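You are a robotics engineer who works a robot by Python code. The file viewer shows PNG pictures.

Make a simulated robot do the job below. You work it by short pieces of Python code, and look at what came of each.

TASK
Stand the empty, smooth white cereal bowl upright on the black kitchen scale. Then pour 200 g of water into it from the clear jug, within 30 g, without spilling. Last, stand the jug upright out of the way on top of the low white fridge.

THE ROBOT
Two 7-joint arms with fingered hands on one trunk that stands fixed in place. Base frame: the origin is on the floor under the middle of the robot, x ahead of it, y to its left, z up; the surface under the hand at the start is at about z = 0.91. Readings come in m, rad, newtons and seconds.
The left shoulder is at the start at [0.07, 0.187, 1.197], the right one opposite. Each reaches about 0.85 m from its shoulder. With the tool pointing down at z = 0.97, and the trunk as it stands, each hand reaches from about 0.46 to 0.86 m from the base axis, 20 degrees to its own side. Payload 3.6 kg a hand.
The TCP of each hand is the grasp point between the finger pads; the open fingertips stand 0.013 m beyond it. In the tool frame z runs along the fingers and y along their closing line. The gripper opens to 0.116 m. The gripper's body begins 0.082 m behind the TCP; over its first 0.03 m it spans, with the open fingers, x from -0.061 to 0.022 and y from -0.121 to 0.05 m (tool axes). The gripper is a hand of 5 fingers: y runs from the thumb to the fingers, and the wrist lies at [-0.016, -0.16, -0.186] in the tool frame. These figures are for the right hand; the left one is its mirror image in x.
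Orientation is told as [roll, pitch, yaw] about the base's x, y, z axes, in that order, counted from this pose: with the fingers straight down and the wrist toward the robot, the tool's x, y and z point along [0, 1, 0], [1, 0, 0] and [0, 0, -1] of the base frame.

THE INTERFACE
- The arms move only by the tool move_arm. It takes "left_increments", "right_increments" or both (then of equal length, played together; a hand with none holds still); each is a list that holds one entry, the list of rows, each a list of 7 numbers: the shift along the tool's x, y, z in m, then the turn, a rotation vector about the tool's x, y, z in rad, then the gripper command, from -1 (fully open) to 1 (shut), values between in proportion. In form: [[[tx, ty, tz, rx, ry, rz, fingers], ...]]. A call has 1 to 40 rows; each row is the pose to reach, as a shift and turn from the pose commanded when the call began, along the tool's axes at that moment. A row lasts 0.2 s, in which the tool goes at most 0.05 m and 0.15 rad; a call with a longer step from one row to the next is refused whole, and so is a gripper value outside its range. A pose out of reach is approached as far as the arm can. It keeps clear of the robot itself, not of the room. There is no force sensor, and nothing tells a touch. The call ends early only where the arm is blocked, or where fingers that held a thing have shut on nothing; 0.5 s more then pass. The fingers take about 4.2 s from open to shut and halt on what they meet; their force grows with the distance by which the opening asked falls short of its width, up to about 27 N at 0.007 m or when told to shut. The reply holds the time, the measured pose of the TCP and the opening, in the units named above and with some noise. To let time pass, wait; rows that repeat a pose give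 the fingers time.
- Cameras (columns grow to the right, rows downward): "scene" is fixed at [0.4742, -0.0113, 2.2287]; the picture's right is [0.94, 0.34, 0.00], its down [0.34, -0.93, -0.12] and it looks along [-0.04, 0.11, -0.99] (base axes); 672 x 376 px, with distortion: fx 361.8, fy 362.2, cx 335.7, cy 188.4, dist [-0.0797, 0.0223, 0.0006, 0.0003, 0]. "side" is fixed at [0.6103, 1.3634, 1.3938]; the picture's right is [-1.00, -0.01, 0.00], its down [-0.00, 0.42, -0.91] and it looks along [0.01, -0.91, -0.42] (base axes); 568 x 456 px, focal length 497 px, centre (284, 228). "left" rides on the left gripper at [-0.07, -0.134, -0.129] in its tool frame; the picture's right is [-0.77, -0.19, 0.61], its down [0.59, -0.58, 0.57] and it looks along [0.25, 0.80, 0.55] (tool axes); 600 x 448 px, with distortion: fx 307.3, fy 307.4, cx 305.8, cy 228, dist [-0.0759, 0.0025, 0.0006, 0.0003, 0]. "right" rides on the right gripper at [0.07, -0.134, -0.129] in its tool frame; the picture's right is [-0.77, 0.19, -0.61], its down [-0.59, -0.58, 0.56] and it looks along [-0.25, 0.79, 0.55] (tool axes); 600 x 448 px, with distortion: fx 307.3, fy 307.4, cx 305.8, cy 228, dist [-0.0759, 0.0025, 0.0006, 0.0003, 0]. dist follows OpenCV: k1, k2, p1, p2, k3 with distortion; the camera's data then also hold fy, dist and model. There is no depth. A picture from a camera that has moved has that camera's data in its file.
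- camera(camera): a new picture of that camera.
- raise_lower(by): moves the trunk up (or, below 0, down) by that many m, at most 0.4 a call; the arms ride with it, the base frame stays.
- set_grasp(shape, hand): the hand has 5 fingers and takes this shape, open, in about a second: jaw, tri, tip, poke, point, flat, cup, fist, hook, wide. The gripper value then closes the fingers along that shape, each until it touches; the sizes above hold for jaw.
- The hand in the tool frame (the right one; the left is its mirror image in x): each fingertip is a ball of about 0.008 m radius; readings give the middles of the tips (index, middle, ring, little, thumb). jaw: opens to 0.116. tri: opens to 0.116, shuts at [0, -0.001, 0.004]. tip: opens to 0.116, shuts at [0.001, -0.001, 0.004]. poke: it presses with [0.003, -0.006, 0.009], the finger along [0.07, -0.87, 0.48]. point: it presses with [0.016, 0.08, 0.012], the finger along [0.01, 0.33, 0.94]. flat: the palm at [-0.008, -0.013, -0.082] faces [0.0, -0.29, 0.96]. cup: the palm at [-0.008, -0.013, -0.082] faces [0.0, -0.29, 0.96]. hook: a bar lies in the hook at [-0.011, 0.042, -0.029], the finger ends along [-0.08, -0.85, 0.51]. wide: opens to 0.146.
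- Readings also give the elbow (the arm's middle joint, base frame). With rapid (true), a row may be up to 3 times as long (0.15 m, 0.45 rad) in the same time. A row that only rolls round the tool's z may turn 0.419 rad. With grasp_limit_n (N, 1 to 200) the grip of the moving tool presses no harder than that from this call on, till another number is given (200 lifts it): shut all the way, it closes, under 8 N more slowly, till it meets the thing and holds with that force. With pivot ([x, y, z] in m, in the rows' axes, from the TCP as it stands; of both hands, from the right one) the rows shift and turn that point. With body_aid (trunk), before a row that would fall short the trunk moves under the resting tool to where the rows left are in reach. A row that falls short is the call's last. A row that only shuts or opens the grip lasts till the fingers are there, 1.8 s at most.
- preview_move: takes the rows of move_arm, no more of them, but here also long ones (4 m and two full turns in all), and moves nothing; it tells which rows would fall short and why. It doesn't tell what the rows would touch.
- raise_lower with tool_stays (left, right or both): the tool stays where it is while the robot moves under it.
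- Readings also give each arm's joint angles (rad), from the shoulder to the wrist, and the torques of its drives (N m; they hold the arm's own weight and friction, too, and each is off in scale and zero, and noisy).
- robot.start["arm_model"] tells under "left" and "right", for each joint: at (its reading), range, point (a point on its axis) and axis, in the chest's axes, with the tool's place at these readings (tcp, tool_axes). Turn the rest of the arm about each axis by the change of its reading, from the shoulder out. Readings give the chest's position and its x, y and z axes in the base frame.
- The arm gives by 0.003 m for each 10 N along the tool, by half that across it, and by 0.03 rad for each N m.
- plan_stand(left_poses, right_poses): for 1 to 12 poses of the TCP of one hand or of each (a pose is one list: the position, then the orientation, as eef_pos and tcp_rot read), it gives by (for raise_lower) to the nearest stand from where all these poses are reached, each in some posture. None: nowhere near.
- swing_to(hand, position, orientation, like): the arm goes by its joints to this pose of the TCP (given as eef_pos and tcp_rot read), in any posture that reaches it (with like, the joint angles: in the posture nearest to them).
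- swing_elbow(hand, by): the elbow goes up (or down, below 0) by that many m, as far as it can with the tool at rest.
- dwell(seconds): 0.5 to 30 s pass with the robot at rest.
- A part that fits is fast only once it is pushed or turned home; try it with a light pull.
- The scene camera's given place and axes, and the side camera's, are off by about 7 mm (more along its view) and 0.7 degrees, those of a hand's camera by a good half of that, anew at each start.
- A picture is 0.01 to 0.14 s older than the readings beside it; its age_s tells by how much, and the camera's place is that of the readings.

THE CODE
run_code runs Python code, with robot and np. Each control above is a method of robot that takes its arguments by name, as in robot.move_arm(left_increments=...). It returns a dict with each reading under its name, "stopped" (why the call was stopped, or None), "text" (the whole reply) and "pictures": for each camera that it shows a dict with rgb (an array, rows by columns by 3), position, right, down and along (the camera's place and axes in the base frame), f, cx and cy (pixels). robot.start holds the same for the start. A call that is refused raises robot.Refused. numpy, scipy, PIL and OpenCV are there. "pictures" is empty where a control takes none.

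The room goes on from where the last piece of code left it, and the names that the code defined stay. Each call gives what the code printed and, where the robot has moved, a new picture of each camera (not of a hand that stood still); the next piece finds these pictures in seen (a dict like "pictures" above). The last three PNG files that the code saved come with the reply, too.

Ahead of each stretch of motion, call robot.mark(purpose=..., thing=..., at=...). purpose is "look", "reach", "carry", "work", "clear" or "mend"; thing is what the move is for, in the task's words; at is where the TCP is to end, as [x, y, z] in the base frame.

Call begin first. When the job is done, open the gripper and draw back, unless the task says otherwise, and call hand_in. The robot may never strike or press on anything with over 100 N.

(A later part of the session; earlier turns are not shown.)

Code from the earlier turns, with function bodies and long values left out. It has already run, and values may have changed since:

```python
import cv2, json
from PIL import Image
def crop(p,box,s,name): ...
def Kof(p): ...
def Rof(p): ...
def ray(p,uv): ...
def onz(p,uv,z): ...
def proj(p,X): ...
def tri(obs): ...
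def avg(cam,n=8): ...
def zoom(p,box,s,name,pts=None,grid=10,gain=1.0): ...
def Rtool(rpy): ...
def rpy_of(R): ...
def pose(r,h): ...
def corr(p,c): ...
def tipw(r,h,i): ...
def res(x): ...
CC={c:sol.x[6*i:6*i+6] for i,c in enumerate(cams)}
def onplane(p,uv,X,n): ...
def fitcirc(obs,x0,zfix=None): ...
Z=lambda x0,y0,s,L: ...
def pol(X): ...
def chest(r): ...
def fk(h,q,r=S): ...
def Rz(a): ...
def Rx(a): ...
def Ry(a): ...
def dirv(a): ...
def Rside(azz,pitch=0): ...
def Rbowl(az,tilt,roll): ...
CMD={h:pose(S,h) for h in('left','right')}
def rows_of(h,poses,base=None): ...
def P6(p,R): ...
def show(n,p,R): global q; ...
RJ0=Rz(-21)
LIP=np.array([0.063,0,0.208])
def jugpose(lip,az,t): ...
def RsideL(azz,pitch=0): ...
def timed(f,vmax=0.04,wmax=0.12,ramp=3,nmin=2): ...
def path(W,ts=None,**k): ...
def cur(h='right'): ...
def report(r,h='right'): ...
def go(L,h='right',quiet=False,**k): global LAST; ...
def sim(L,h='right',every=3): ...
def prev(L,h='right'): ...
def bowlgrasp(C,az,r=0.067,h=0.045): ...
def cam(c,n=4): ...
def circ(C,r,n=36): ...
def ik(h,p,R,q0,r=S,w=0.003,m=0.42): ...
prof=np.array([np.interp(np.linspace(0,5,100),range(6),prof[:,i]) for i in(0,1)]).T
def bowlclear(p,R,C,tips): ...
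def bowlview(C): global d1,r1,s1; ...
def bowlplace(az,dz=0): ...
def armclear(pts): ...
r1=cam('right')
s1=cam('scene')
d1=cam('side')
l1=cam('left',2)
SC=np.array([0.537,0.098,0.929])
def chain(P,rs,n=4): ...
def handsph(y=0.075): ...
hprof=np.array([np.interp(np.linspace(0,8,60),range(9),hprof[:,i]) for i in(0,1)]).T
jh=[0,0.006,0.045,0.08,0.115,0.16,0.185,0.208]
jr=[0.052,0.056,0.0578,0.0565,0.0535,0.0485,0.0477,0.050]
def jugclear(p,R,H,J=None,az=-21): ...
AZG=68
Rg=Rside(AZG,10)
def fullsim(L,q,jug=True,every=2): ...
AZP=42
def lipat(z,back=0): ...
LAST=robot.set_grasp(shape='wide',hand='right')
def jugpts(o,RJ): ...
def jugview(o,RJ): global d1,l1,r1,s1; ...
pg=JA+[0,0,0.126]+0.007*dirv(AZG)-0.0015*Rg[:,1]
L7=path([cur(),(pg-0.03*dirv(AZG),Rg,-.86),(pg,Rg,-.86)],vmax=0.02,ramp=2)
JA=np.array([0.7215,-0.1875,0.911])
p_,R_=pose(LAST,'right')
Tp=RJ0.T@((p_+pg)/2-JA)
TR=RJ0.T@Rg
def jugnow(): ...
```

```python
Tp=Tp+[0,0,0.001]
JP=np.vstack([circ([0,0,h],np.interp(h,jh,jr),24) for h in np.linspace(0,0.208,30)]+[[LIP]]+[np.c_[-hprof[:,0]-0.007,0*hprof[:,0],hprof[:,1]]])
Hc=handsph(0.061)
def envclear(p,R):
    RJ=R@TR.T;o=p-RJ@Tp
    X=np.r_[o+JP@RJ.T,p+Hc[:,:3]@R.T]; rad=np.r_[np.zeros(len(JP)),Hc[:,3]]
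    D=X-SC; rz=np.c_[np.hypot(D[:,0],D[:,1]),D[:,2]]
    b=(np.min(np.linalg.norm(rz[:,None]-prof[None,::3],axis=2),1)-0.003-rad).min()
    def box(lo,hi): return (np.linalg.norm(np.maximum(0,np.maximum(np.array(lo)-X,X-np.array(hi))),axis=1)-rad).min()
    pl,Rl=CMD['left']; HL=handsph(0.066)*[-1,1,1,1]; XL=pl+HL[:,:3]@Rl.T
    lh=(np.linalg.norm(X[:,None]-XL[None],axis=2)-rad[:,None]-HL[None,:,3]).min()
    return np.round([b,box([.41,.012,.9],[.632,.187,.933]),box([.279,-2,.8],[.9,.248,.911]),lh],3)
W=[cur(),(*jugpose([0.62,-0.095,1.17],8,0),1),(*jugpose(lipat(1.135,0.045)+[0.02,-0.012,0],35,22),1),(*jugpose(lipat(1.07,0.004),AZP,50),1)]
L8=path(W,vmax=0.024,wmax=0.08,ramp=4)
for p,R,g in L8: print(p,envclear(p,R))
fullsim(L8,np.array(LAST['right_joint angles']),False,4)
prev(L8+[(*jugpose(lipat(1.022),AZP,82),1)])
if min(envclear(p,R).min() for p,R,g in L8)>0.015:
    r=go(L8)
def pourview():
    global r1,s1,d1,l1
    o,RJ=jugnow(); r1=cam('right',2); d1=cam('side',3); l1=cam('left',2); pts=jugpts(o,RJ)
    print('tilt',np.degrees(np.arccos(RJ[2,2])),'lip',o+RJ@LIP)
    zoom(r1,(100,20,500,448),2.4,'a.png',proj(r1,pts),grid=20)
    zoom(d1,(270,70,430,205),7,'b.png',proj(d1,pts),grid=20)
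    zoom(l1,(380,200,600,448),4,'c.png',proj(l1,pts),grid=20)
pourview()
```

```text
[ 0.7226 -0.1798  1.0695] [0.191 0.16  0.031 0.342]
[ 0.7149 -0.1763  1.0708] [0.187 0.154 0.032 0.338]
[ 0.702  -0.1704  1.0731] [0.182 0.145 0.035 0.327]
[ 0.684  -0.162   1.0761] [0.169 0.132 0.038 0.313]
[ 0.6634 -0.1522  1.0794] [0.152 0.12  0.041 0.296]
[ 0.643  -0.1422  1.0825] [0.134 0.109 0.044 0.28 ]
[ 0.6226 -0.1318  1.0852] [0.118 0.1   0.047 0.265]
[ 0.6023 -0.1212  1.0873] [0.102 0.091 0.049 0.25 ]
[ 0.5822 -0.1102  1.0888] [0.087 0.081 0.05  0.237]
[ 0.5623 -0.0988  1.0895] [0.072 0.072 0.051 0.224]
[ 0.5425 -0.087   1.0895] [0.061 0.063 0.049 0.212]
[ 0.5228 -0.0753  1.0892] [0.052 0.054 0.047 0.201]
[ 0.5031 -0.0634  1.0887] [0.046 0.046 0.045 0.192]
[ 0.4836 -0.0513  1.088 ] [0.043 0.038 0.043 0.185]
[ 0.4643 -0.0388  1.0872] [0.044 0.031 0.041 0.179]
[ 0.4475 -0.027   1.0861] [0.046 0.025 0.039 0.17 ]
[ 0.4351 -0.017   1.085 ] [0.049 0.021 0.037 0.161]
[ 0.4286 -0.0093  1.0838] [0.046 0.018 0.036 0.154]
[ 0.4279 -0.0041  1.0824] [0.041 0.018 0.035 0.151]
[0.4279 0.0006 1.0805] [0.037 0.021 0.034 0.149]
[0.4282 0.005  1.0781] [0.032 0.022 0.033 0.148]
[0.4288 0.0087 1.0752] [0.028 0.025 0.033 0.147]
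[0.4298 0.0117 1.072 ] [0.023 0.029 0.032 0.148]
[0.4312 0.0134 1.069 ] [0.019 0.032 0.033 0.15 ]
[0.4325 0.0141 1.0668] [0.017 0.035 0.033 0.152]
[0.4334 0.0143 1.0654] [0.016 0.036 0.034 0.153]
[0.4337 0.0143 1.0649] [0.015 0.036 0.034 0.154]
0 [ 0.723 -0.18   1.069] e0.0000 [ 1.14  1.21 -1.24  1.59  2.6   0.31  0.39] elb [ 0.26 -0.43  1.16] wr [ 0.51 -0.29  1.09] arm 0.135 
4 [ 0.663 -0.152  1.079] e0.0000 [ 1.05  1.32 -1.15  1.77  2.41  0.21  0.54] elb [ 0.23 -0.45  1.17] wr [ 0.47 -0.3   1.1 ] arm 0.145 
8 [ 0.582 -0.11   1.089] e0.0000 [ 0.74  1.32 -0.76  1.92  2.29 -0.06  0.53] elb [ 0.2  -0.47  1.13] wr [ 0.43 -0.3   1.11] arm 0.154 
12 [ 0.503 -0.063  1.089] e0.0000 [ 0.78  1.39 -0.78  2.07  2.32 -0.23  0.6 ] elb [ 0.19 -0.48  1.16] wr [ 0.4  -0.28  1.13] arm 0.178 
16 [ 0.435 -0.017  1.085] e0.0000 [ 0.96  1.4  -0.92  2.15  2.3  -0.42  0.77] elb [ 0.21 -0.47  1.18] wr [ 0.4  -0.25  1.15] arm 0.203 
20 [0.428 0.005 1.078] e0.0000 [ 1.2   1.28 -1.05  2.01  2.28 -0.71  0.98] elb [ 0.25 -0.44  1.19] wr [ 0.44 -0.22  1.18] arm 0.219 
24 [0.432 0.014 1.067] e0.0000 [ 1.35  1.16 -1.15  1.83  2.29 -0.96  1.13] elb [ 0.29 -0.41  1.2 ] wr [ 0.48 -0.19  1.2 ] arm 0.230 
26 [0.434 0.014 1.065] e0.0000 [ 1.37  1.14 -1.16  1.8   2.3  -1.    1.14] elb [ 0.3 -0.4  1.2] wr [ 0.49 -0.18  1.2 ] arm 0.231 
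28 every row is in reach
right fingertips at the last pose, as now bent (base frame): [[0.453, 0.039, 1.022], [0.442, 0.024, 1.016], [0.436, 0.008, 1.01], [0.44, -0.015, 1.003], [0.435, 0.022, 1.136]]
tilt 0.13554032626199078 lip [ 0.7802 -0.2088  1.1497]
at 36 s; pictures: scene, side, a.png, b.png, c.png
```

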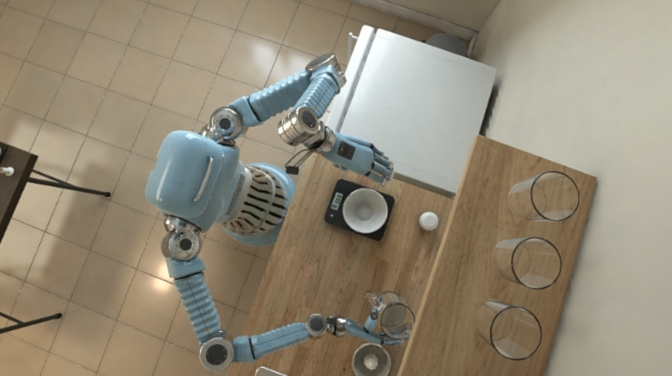

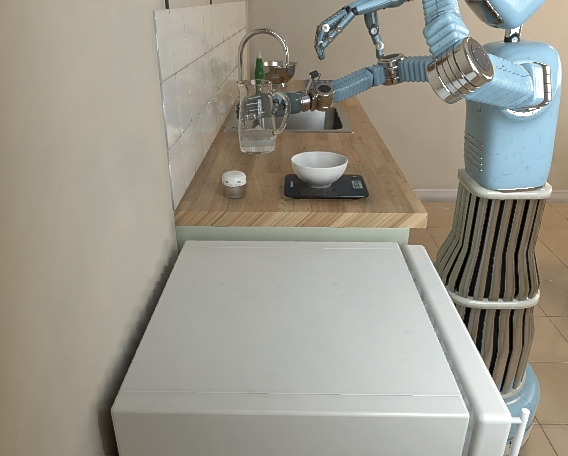

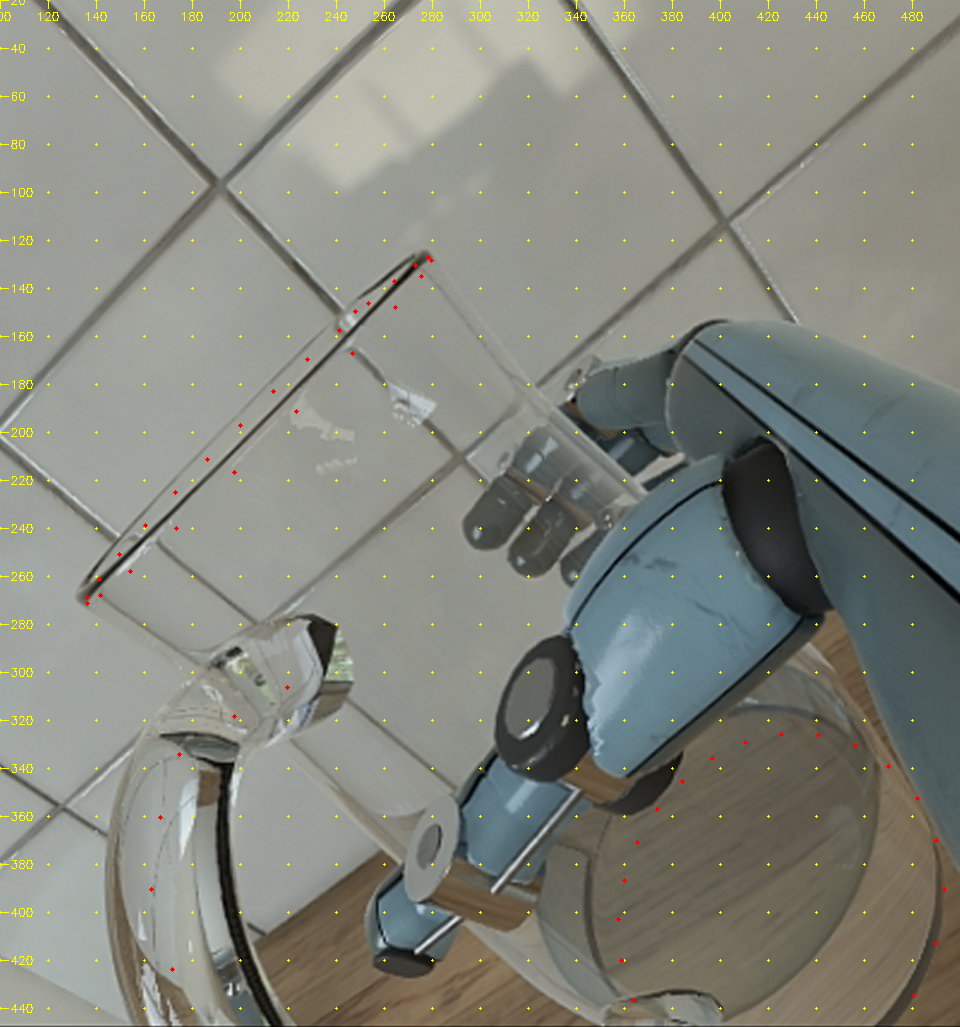

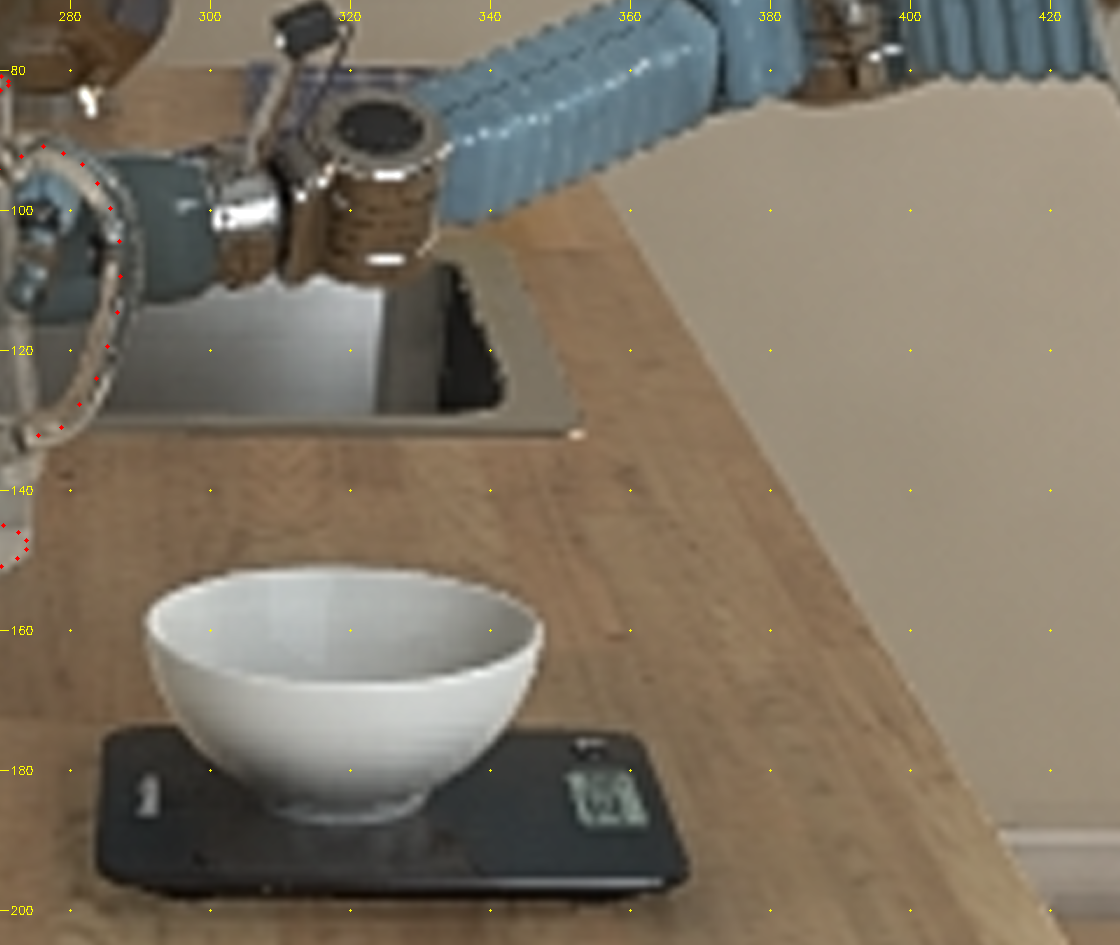

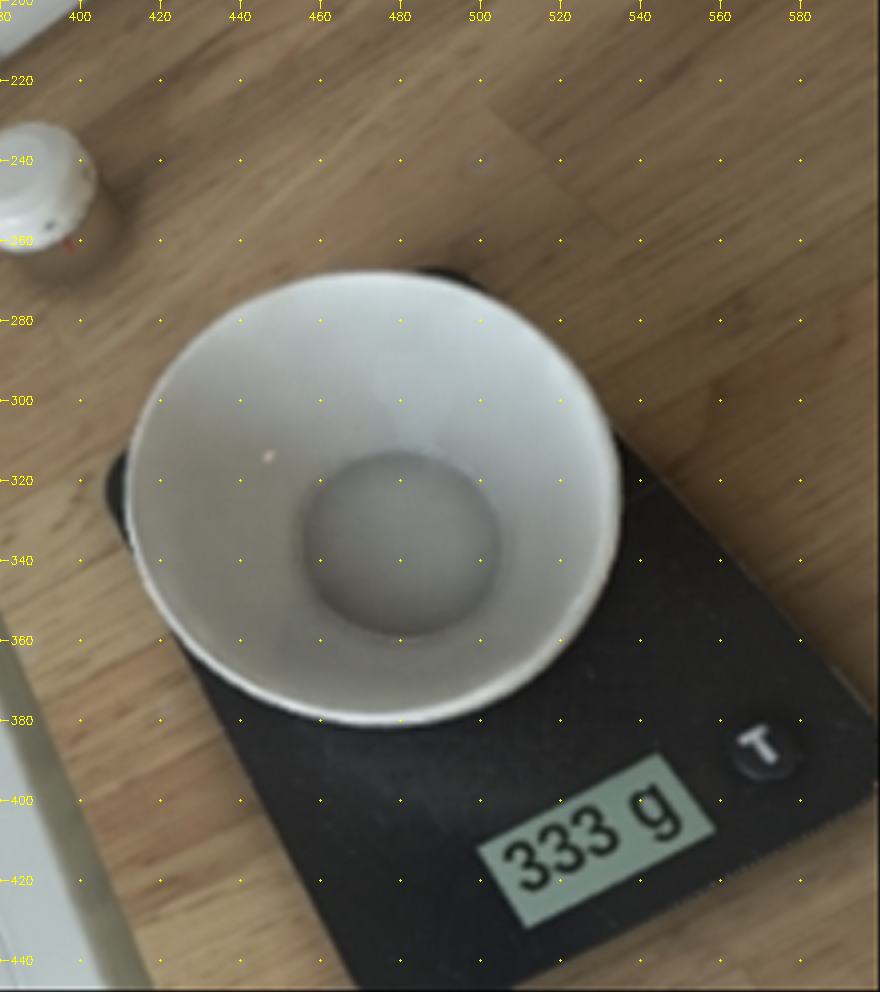

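```python
for t in(60,65,70,75,80):
    print(t,[(z,envclear(*jugpose(lipat(z),AZP,t))[0]) for z in(1.02,1.03,1.04,1.05,1.06)])
W=[cur(),(*jugpose([0.62,-0.095,1.178],8,0),1),(*jugpose(lipat(1.145,0.045)+[0.022,-0.012,0],35,22),1),(*jugpose(lipat(1.082,0.006),AZP,50),1)]
L8=path(W,vmax=0.024,wmax=0.08,ramp=4)
print(np.min([envclear(p,R) for p,R,g in L8],0))
robot.mark(purpose='carry',thing='clear jug',at=L8[-1][0].tolist())
r=go(L8); pourview()
```

```text
60 [(1.02, np.float64(0.003)), (1.03, np.float64(0.001)), (1.04, np.float64(0.005)), (1.05, np.float64(0.012)), (1.06, np.float64(0.021))]
65 [(1.02, np.float64(0.005)), (1.03, np.float64(0.005)), (1.04, np.float64(0.01)), (1.05, np.float64(0.018)), (1.06, np.float64(0.027))]
70 [(1.02, np.float64(0.007)), (1.03, np.float64(0.01)), (1.04, np.float64(0.016)), (1.05, np.float64(0.024)), (1.06, np.float64(0.033))]
75 [(1.02, np.float64(0.01)), (1.03, np.float64(0.014)), (1.04, np.float64(0.021)), (1.05, np.float64(0.03)), (1.06, np.float64(0.039))]
80 [(1.02, np.float64(0.013)), (1.03, np.float64(0.019)), (1.04, np.float64(0.027)), (1.05, np.float64(0.036)), (1.06, np.float64(0.045))]
[0.024 0.027 0.031 0.14 ]
t 42.4 stopped None pos [0.4323 0.0133 1.0768] err [ 0.0001  0.0004 -0.0001] rot err [ 0.0035 -0.0016 -0.0008] gap 0.107
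 q [1.443, 1.171, -1.23, 1.819, 2.363, -0.976, 1.117] elbow [0.2953, -0.4041, 1.2219] tq [18.79, 6.72, 11.95, -1.02, 2.93, 1.56, 0.53] chest [0.0293, 0.0004, 1.1841]
 tips [[0.0078, 0.0513, 0.0058], [-0.0106, 0.0548, 0.0062], [-0.0276, 0.0592, 0.0008], [-0.0439, 0.0644, -0.0178], [-0.0024, -0.0652, 0.0035]]
tilt 49.798109612119326 lip [0.5118 0.0755 1.0822]
at 42 s; pictures: scene, right, side, a.png, b.png, c.png
```

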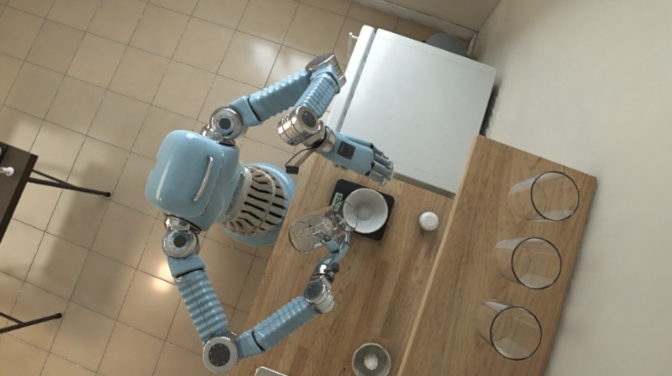

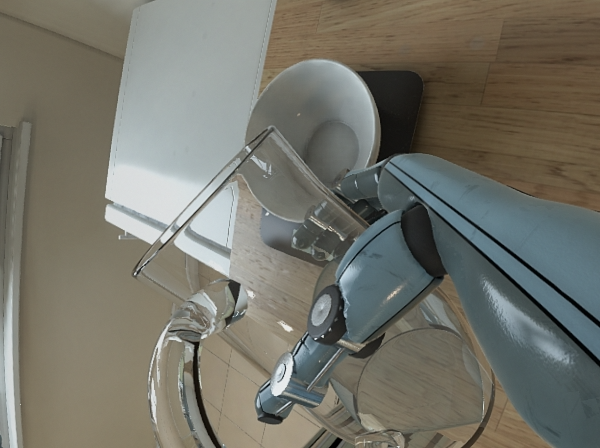

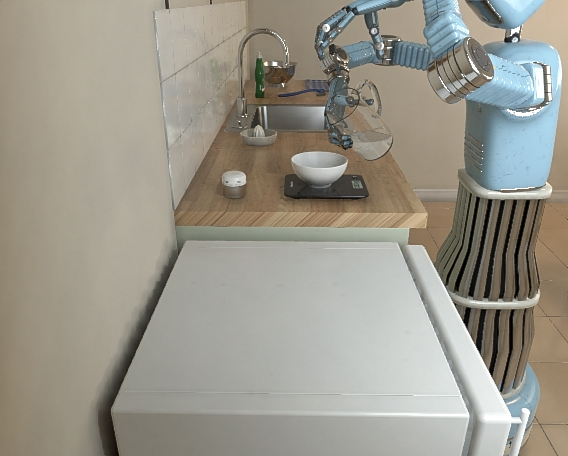

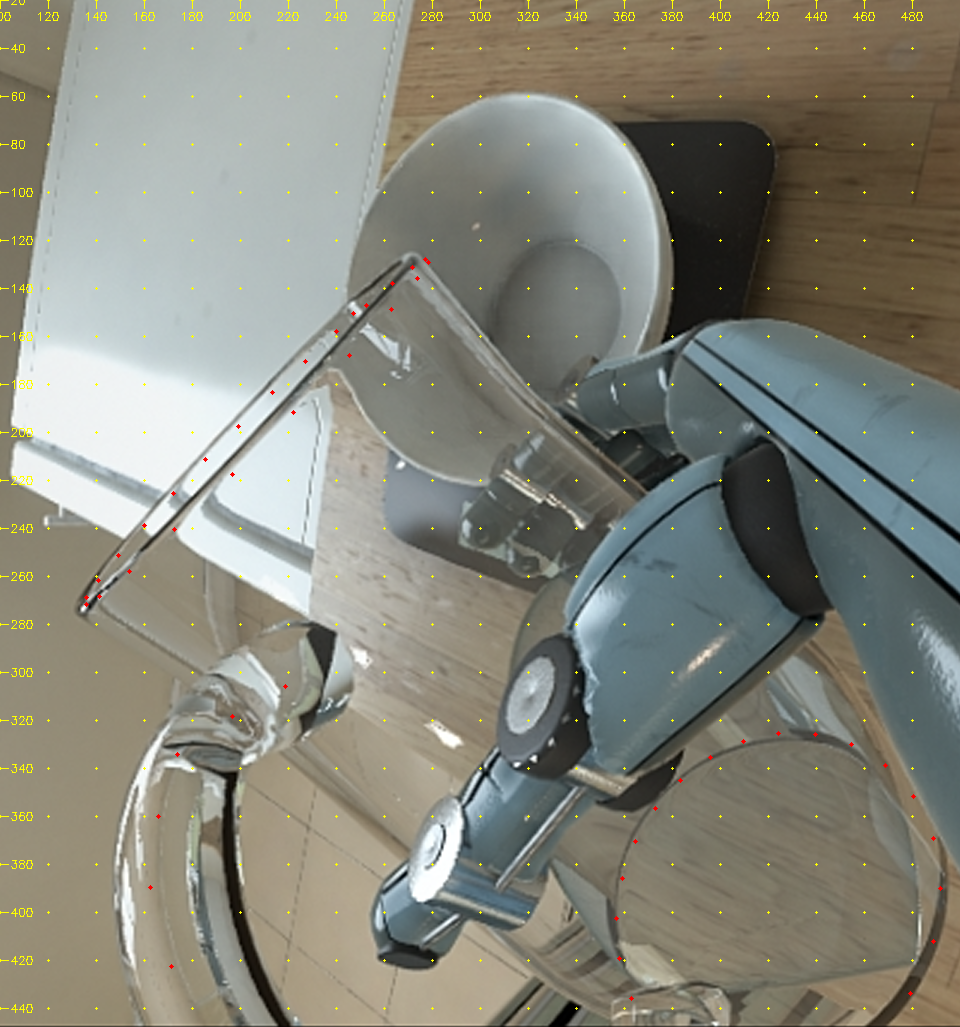

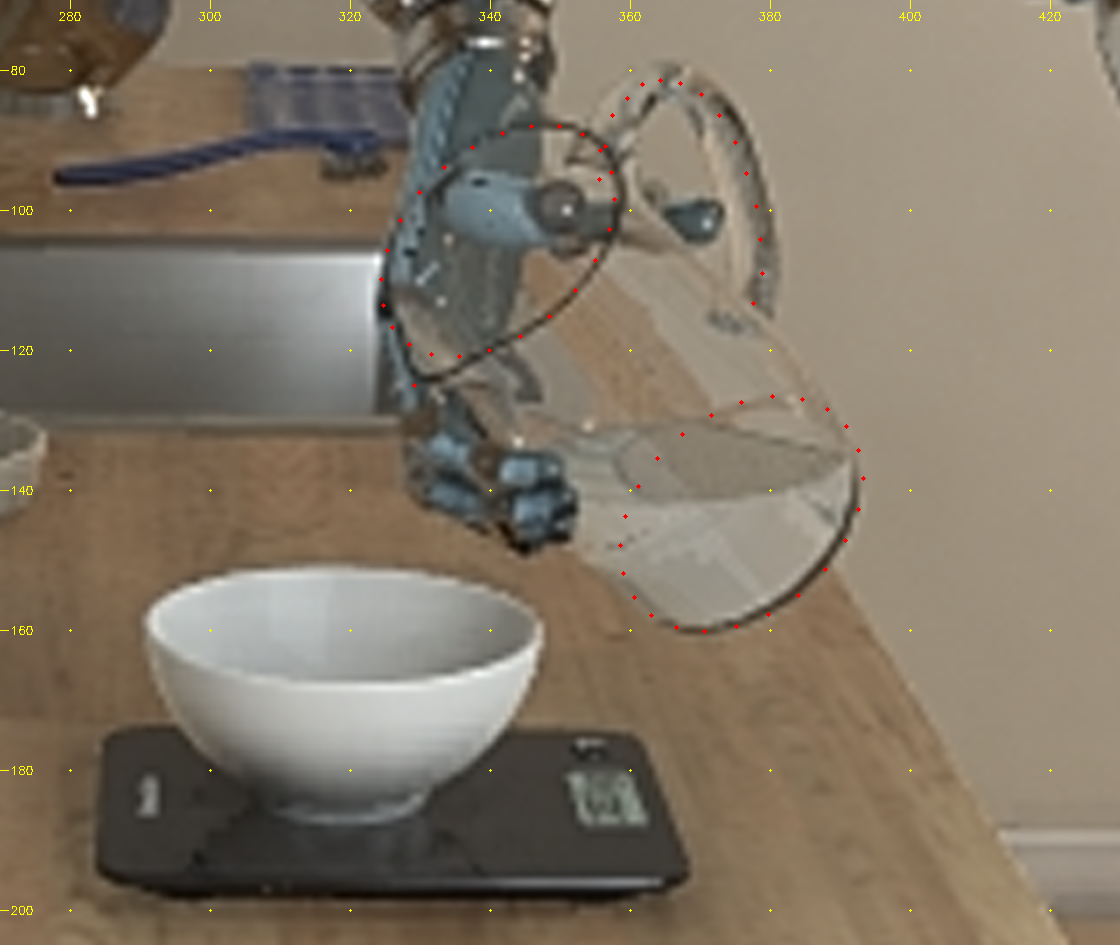

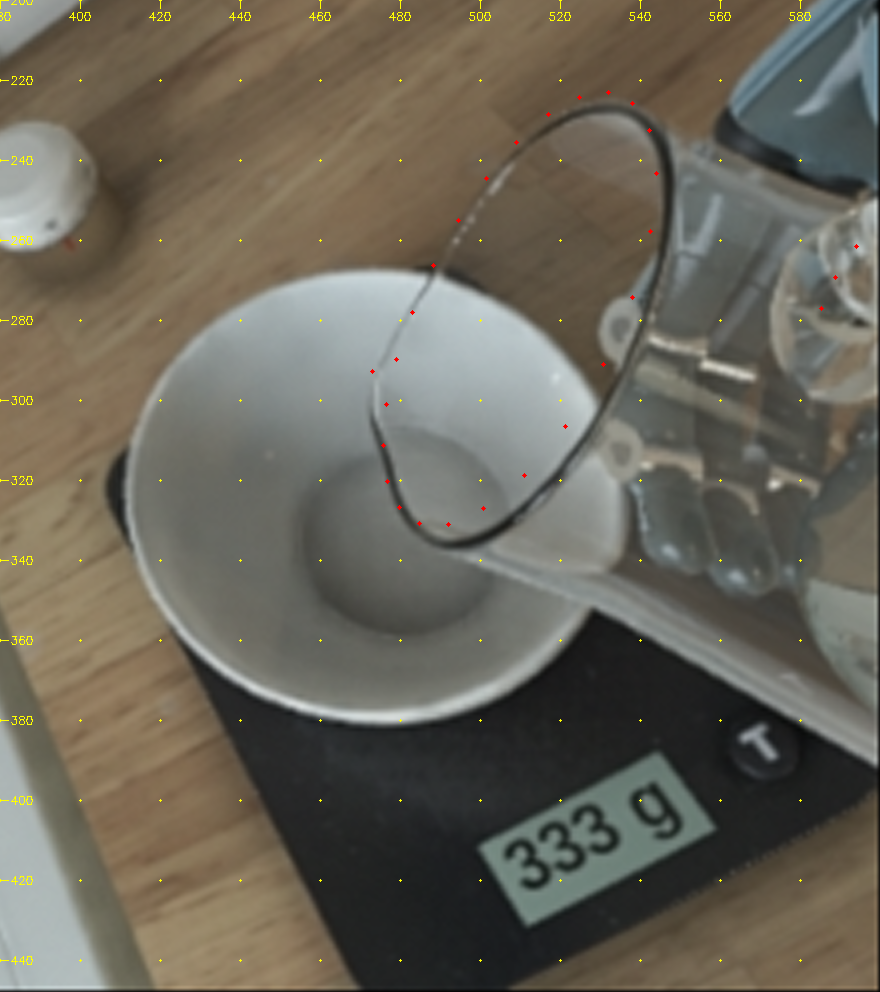

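```python
LP=SC-0.028*dirv(AZP)+[0.004,-0.001,0]
def lipz(t): return float(np.interp(t,[50,60,65,70,75,80,90],[1.082,1.055,1.043,1.033,1.026,1.021,1.018]))
def ppose(t):
    k=np.clip((t-50)/15,0,1); return (*jugpose(lipat(lipz(t),0.006*(1-k))-(1-k)*np.array([0.004,-0.001,0]),AZP,t),1)
def disp(p):
    uv=proj(p,[[0.450,0.135,0.929],[0.450,0.066,0.929],[0.417,0.066,0.929],[0.417,0.135,0.929]]).astype(np.float32)
    M=cv2.getPerspectiveTransform(uv,np.float32([[0,0],[207,0],[207,99],[0,99]])); return cv2.warpPerspective(p['rgb'],M,(207,99),flags=cv2.INTER_CUBIC)
TILT=50
def tilt_to(t,n):
    global TILT
    s=np.arange(1,n+1)/n; s=0.5-0.5*np.cos(np.pi*s**0.8)
    r=go([ppose(TILT+(t-TILT)*x) for x in s]); TILT=t; return r
robot.mark(purpose='work',thing='pour water from the clear jug into the bowl',at=ppose(78)[0].tolist())
r=tilt_to(72,14); pourview()
```

```text
t 45.4 stopped None pos [0.4445 0.0187 1.0638] err [-0.0002 -0.0009  0.0005] rot err [ 0.0013 -0.0004 -0.0019] gap 0.1032
 q [1.6, 0.972, -1.356, 1.534, 2.4, -1.299, 1.321] elbow [0.3357, -0.346, 1.2367] tq [20.37, 5.95, 10.91, -1.78, 3.34, 0.34, 0.41] chest [0.03, -0.0003, 1.1825]
 tips [[0.0078, 0.0513, 0.0058], [-0.0112, 0.0547, 0.005], [-0.0267, 0.0593, 0.0005], [-0.0439, 0.0644, -0.0178], [-0.0009, -0.062, 0.0035]]
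tilt 71.93079403342385 lip [0.5201 0.0773 1.0308]
at 46 s; pictures: scene, right, side, a.png, b.png, c.png
```

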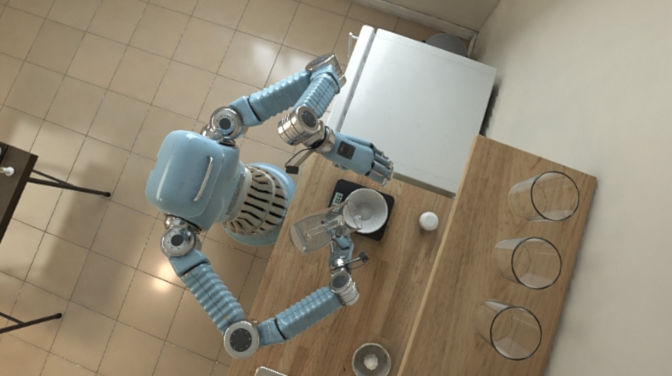

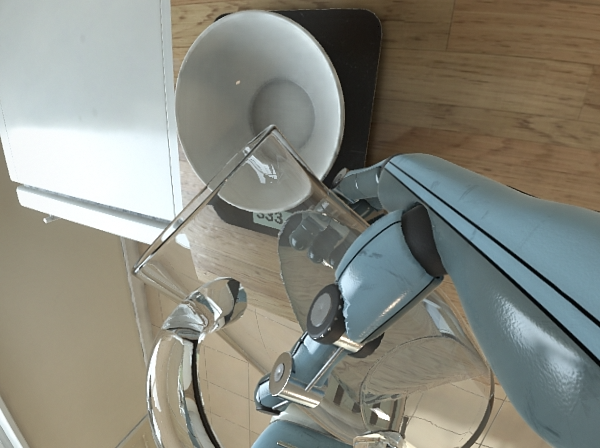

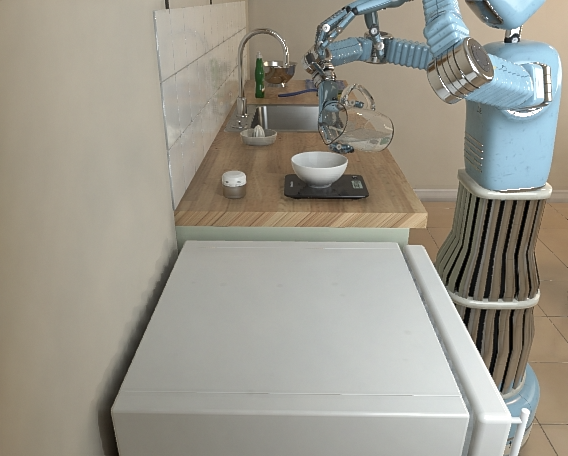

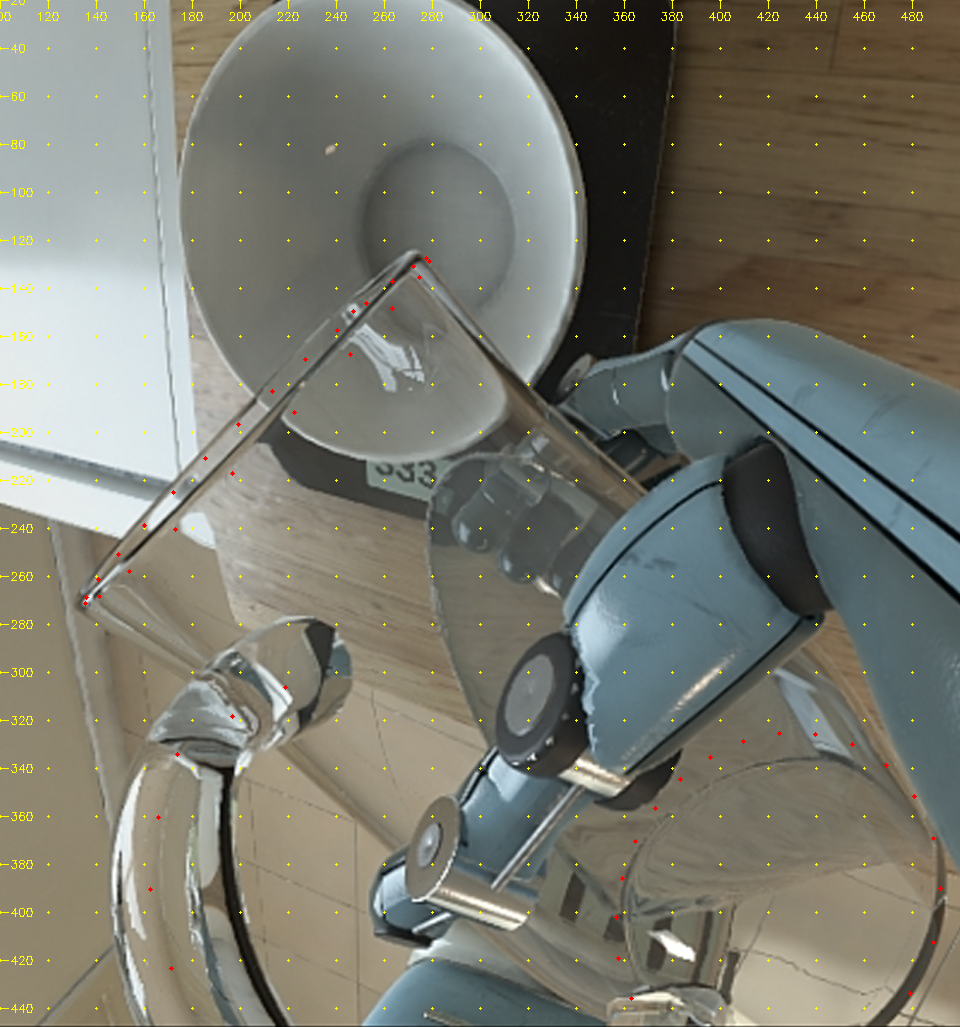

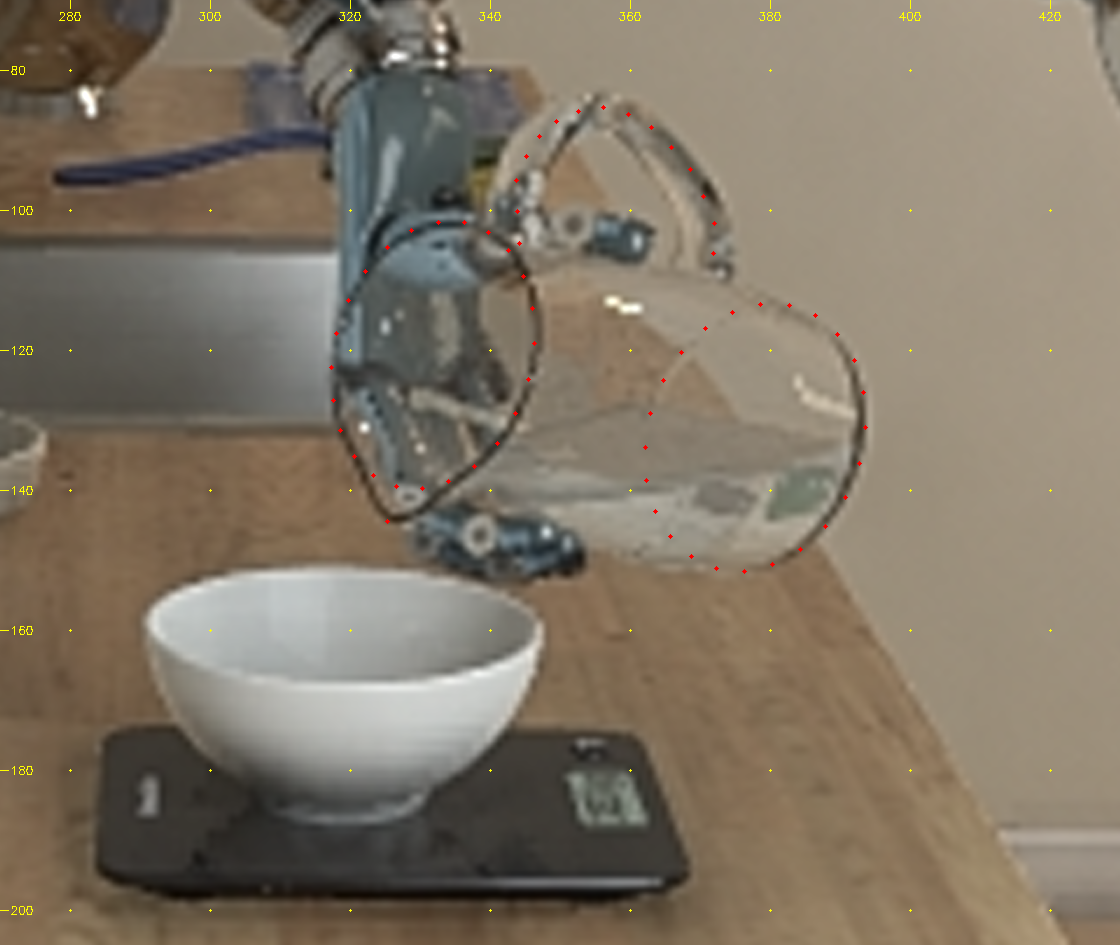

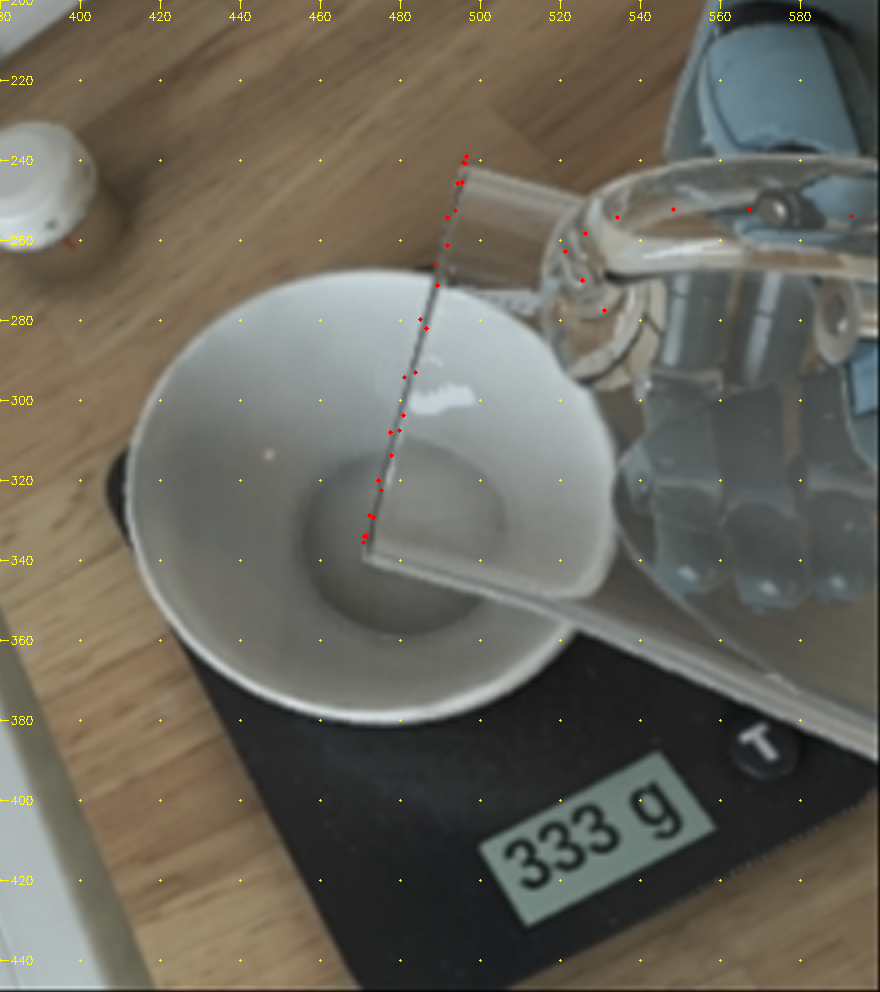

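```python
def watch(n,dt=0.6,name='a.png'):
    global LAST
    ims=[]
    for i in range(n+1):
        if i: LAST=robot.dwell(seconds=dt)
        p=corr(robot.camera(camera='left')['pictures']['left'],CC['left']); q=robot.camera(camera='right')['pictures']['right']; s=robot.camera(camera='side')['pictures']['side']
        im=np.vstack([disp(p),cv2.resize(q['rgb'][40:230,190:360],(207,231),interpolation=cv2.INTER_CUBIC),cv2.resize(s['rgb'][120:190,290:359],(207,210),interpolation=cv2.INTER_CUBIC)]).copy()
        cv2.putText(im,'%.1f'%LAST['time'],(4,116),0,0.5,(255,255,0),1); ims.append(im)
    Image.fromarray(np.hstack(ims)).save(name)
    o,RJ=jugnow(); print('tilt',np.degrees(np.arccos(RJ[2,2])))
r=tilt_to(75.5,7); watch(3)
```

```text
t 48.0 stopped None pos [0.4482 0.0207 1.0642] err [ 0.0018 -0.0004 -0.0001] rot err [ 0.0035  0.0001 -0.0022] gap 0.0968
 q [1.627, 0.935, -1.375, 1.478, 2.417, -1.354, 1.346] elbow [0.3419, -0.3331, 1.2384] tq [21.56, 7.65, 11.42, -1.53, 3.36, 0.24, 0.36] chest [0.0293, -0.0006, 1.1813]
 tips [[0.0082, 0.0544, 0.0038], [-0.0093, 0.0568, 0.0056], [-0.0267, 0.0607, -0.0006], [-0.0439, 0.0659, -0.0203], [-0.0016, -0.0599, 0.0046]]
tilt 75.36519916063844
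at 50 s; pictures: scene, right, side, a.png
```

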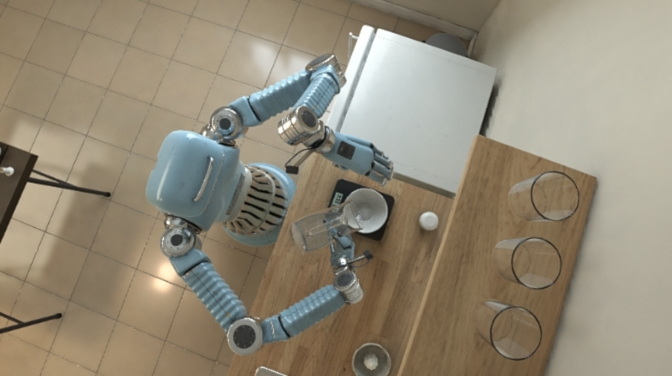

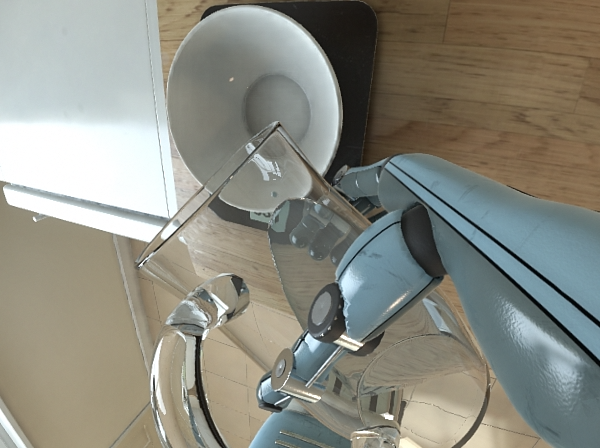

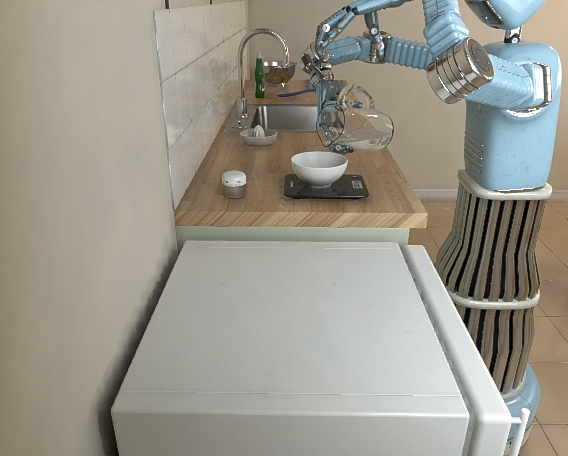

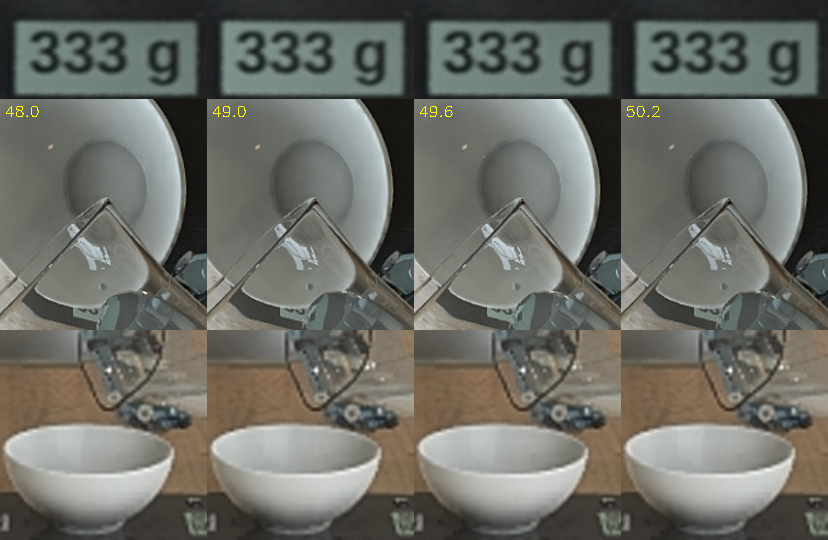

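```python
report(LAST); pourview()
g2=np.mgrid[-0.06:0.06:0.001,-0.06:0.06:0.002,0.0065:0.208:0.001].reshape(3,-1).T
g2=g2[np.hypot(g2[:,0],g2[:,1])<np.interp(g2[:,2],jh,jr)-0.0028]
print([(t,round((((g2-[0.047,0,0.208])@Ry(t).T)[:,2]<0).sum()*0.002)) for t in range(72,90,1)])
```

```text
t 50.2 stopped None pos [0.4483 0.0205 1.0642] err [ 0.0019 -0.0006 -0.0001] rot err [ 0.0041  0.0005 -0.0021] gap 0.0968
 q [1.627, 0.935, -1.375, 1.478, 2.417, -1.353, 1.346] elbow [0.3419, -0.3331, 1.2384] tq [21.39, 6.84, 10.88, -1.68, 3.39, 0.21, 0.39] chest [0.0293, -0.0006, 1.1813]
 tips [[0.0082, 0.0544, 0.0038], [-0.0093, 0.0568, 0.0056], [-0.0267, 0.0607, -0.0006], [-0.0439, 0.0659, -0.0203], [-0.0016, -0.0599, 0.0046]]
tilt 75.36519916063844 lip [0.5222 0.0777 1.0256]
[(72, 581), (73, 542), (74, 504), (75, 466), (76, 429), (77, 392), (78, 357), (79, 322), (80, 288), (81, 255), (82, 224), (83, 193), (84, 164), (85, 136), (86, 110), (87, 86), (88, 64), (89, 44)]
at 50 s; pictures: a.png, b.png, c.png
```

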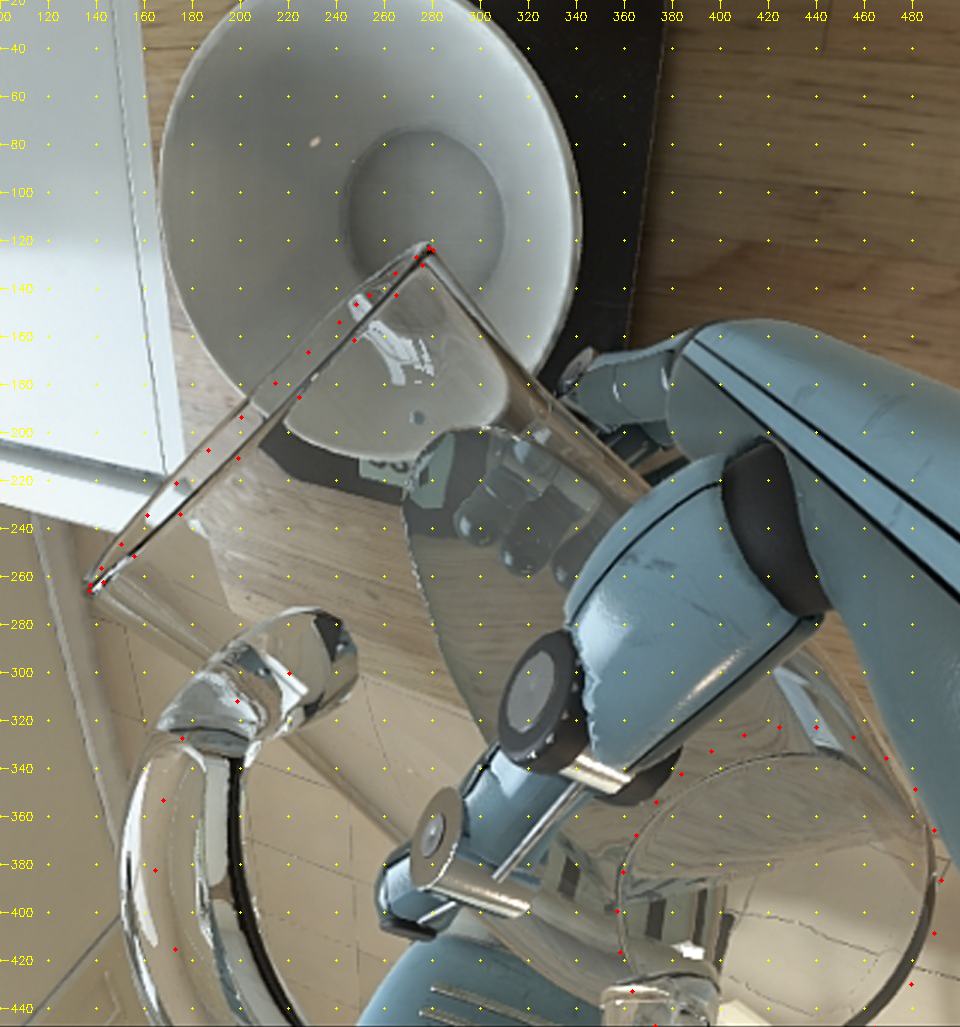

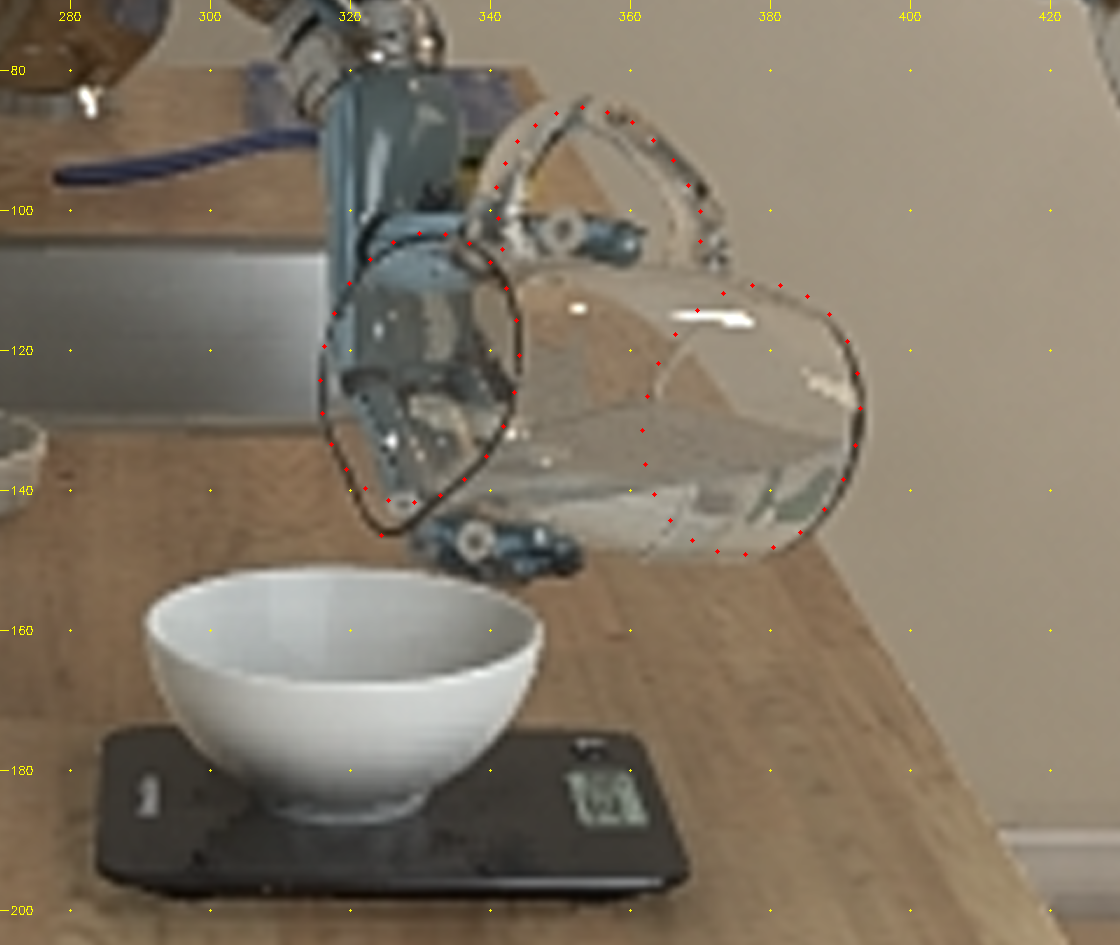

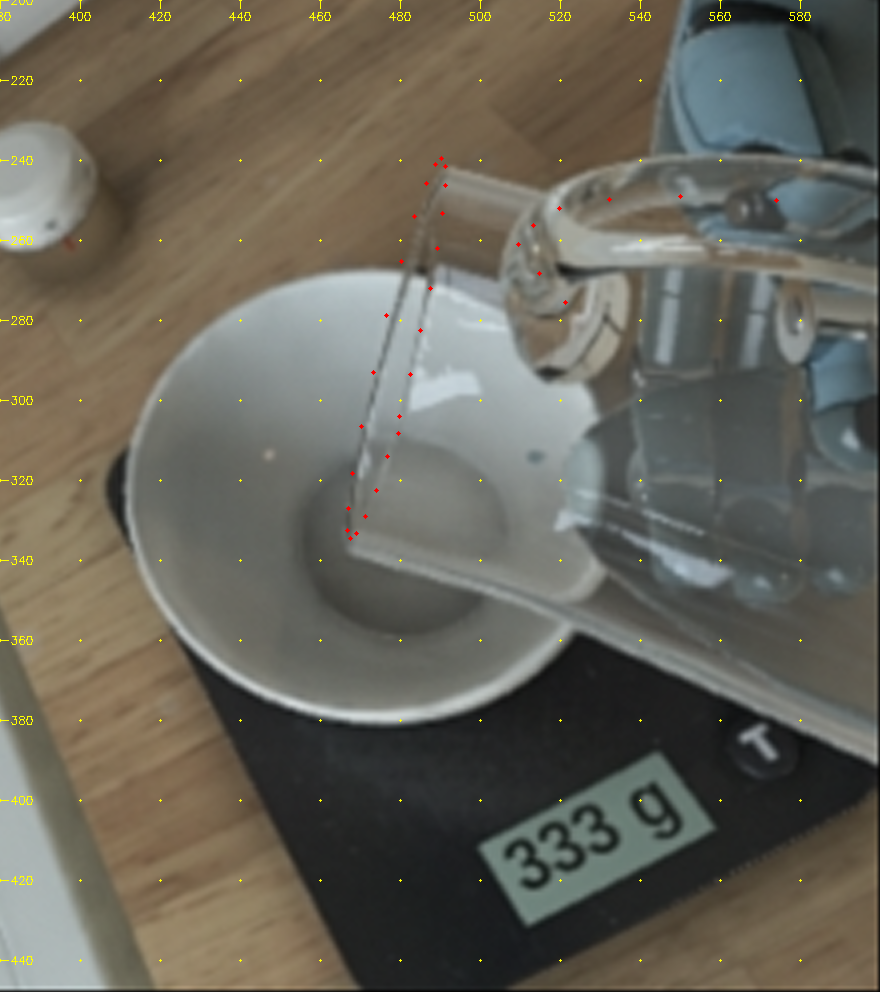

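```python
def lipz(t): return float(np.interp(t,[50,60,65,70,75,80,90],[1.082,1.055,1.043,1.033,1.026,1.023,1.020]))
r=tilt_to(79.5,8); watch(2)
```

```text
t 52.3 stopped None pos [0.4492 0.0235 1.0689] err [0.0006 0.0005 0.0004] rot err [-0.0021  0.     -0.0033] gap 0.0968
 q [1.66, 0.892, -1.398, 1.412, 2.436, -1.424, 1.384] elbow [0.351, -0.3198, 1.2447] tq [22.4, 7.19, 10.45, -1.66, 3.43, 0.11, 0.32] chest [0.0293, -0.0007, 1.1813]
 tips [[0.0082, 0.0544, 0.0038], [-0.0093, 0.0568, 0.0056], [-0.0267, 0.0607, -0.0006], [-0.0439, 0.0659, -0.0203], [-0.0016, -0.0599, 0.0046]]
tilt 79.63993832150013
at 55 s; pictures: scene, right, side, a.png
```

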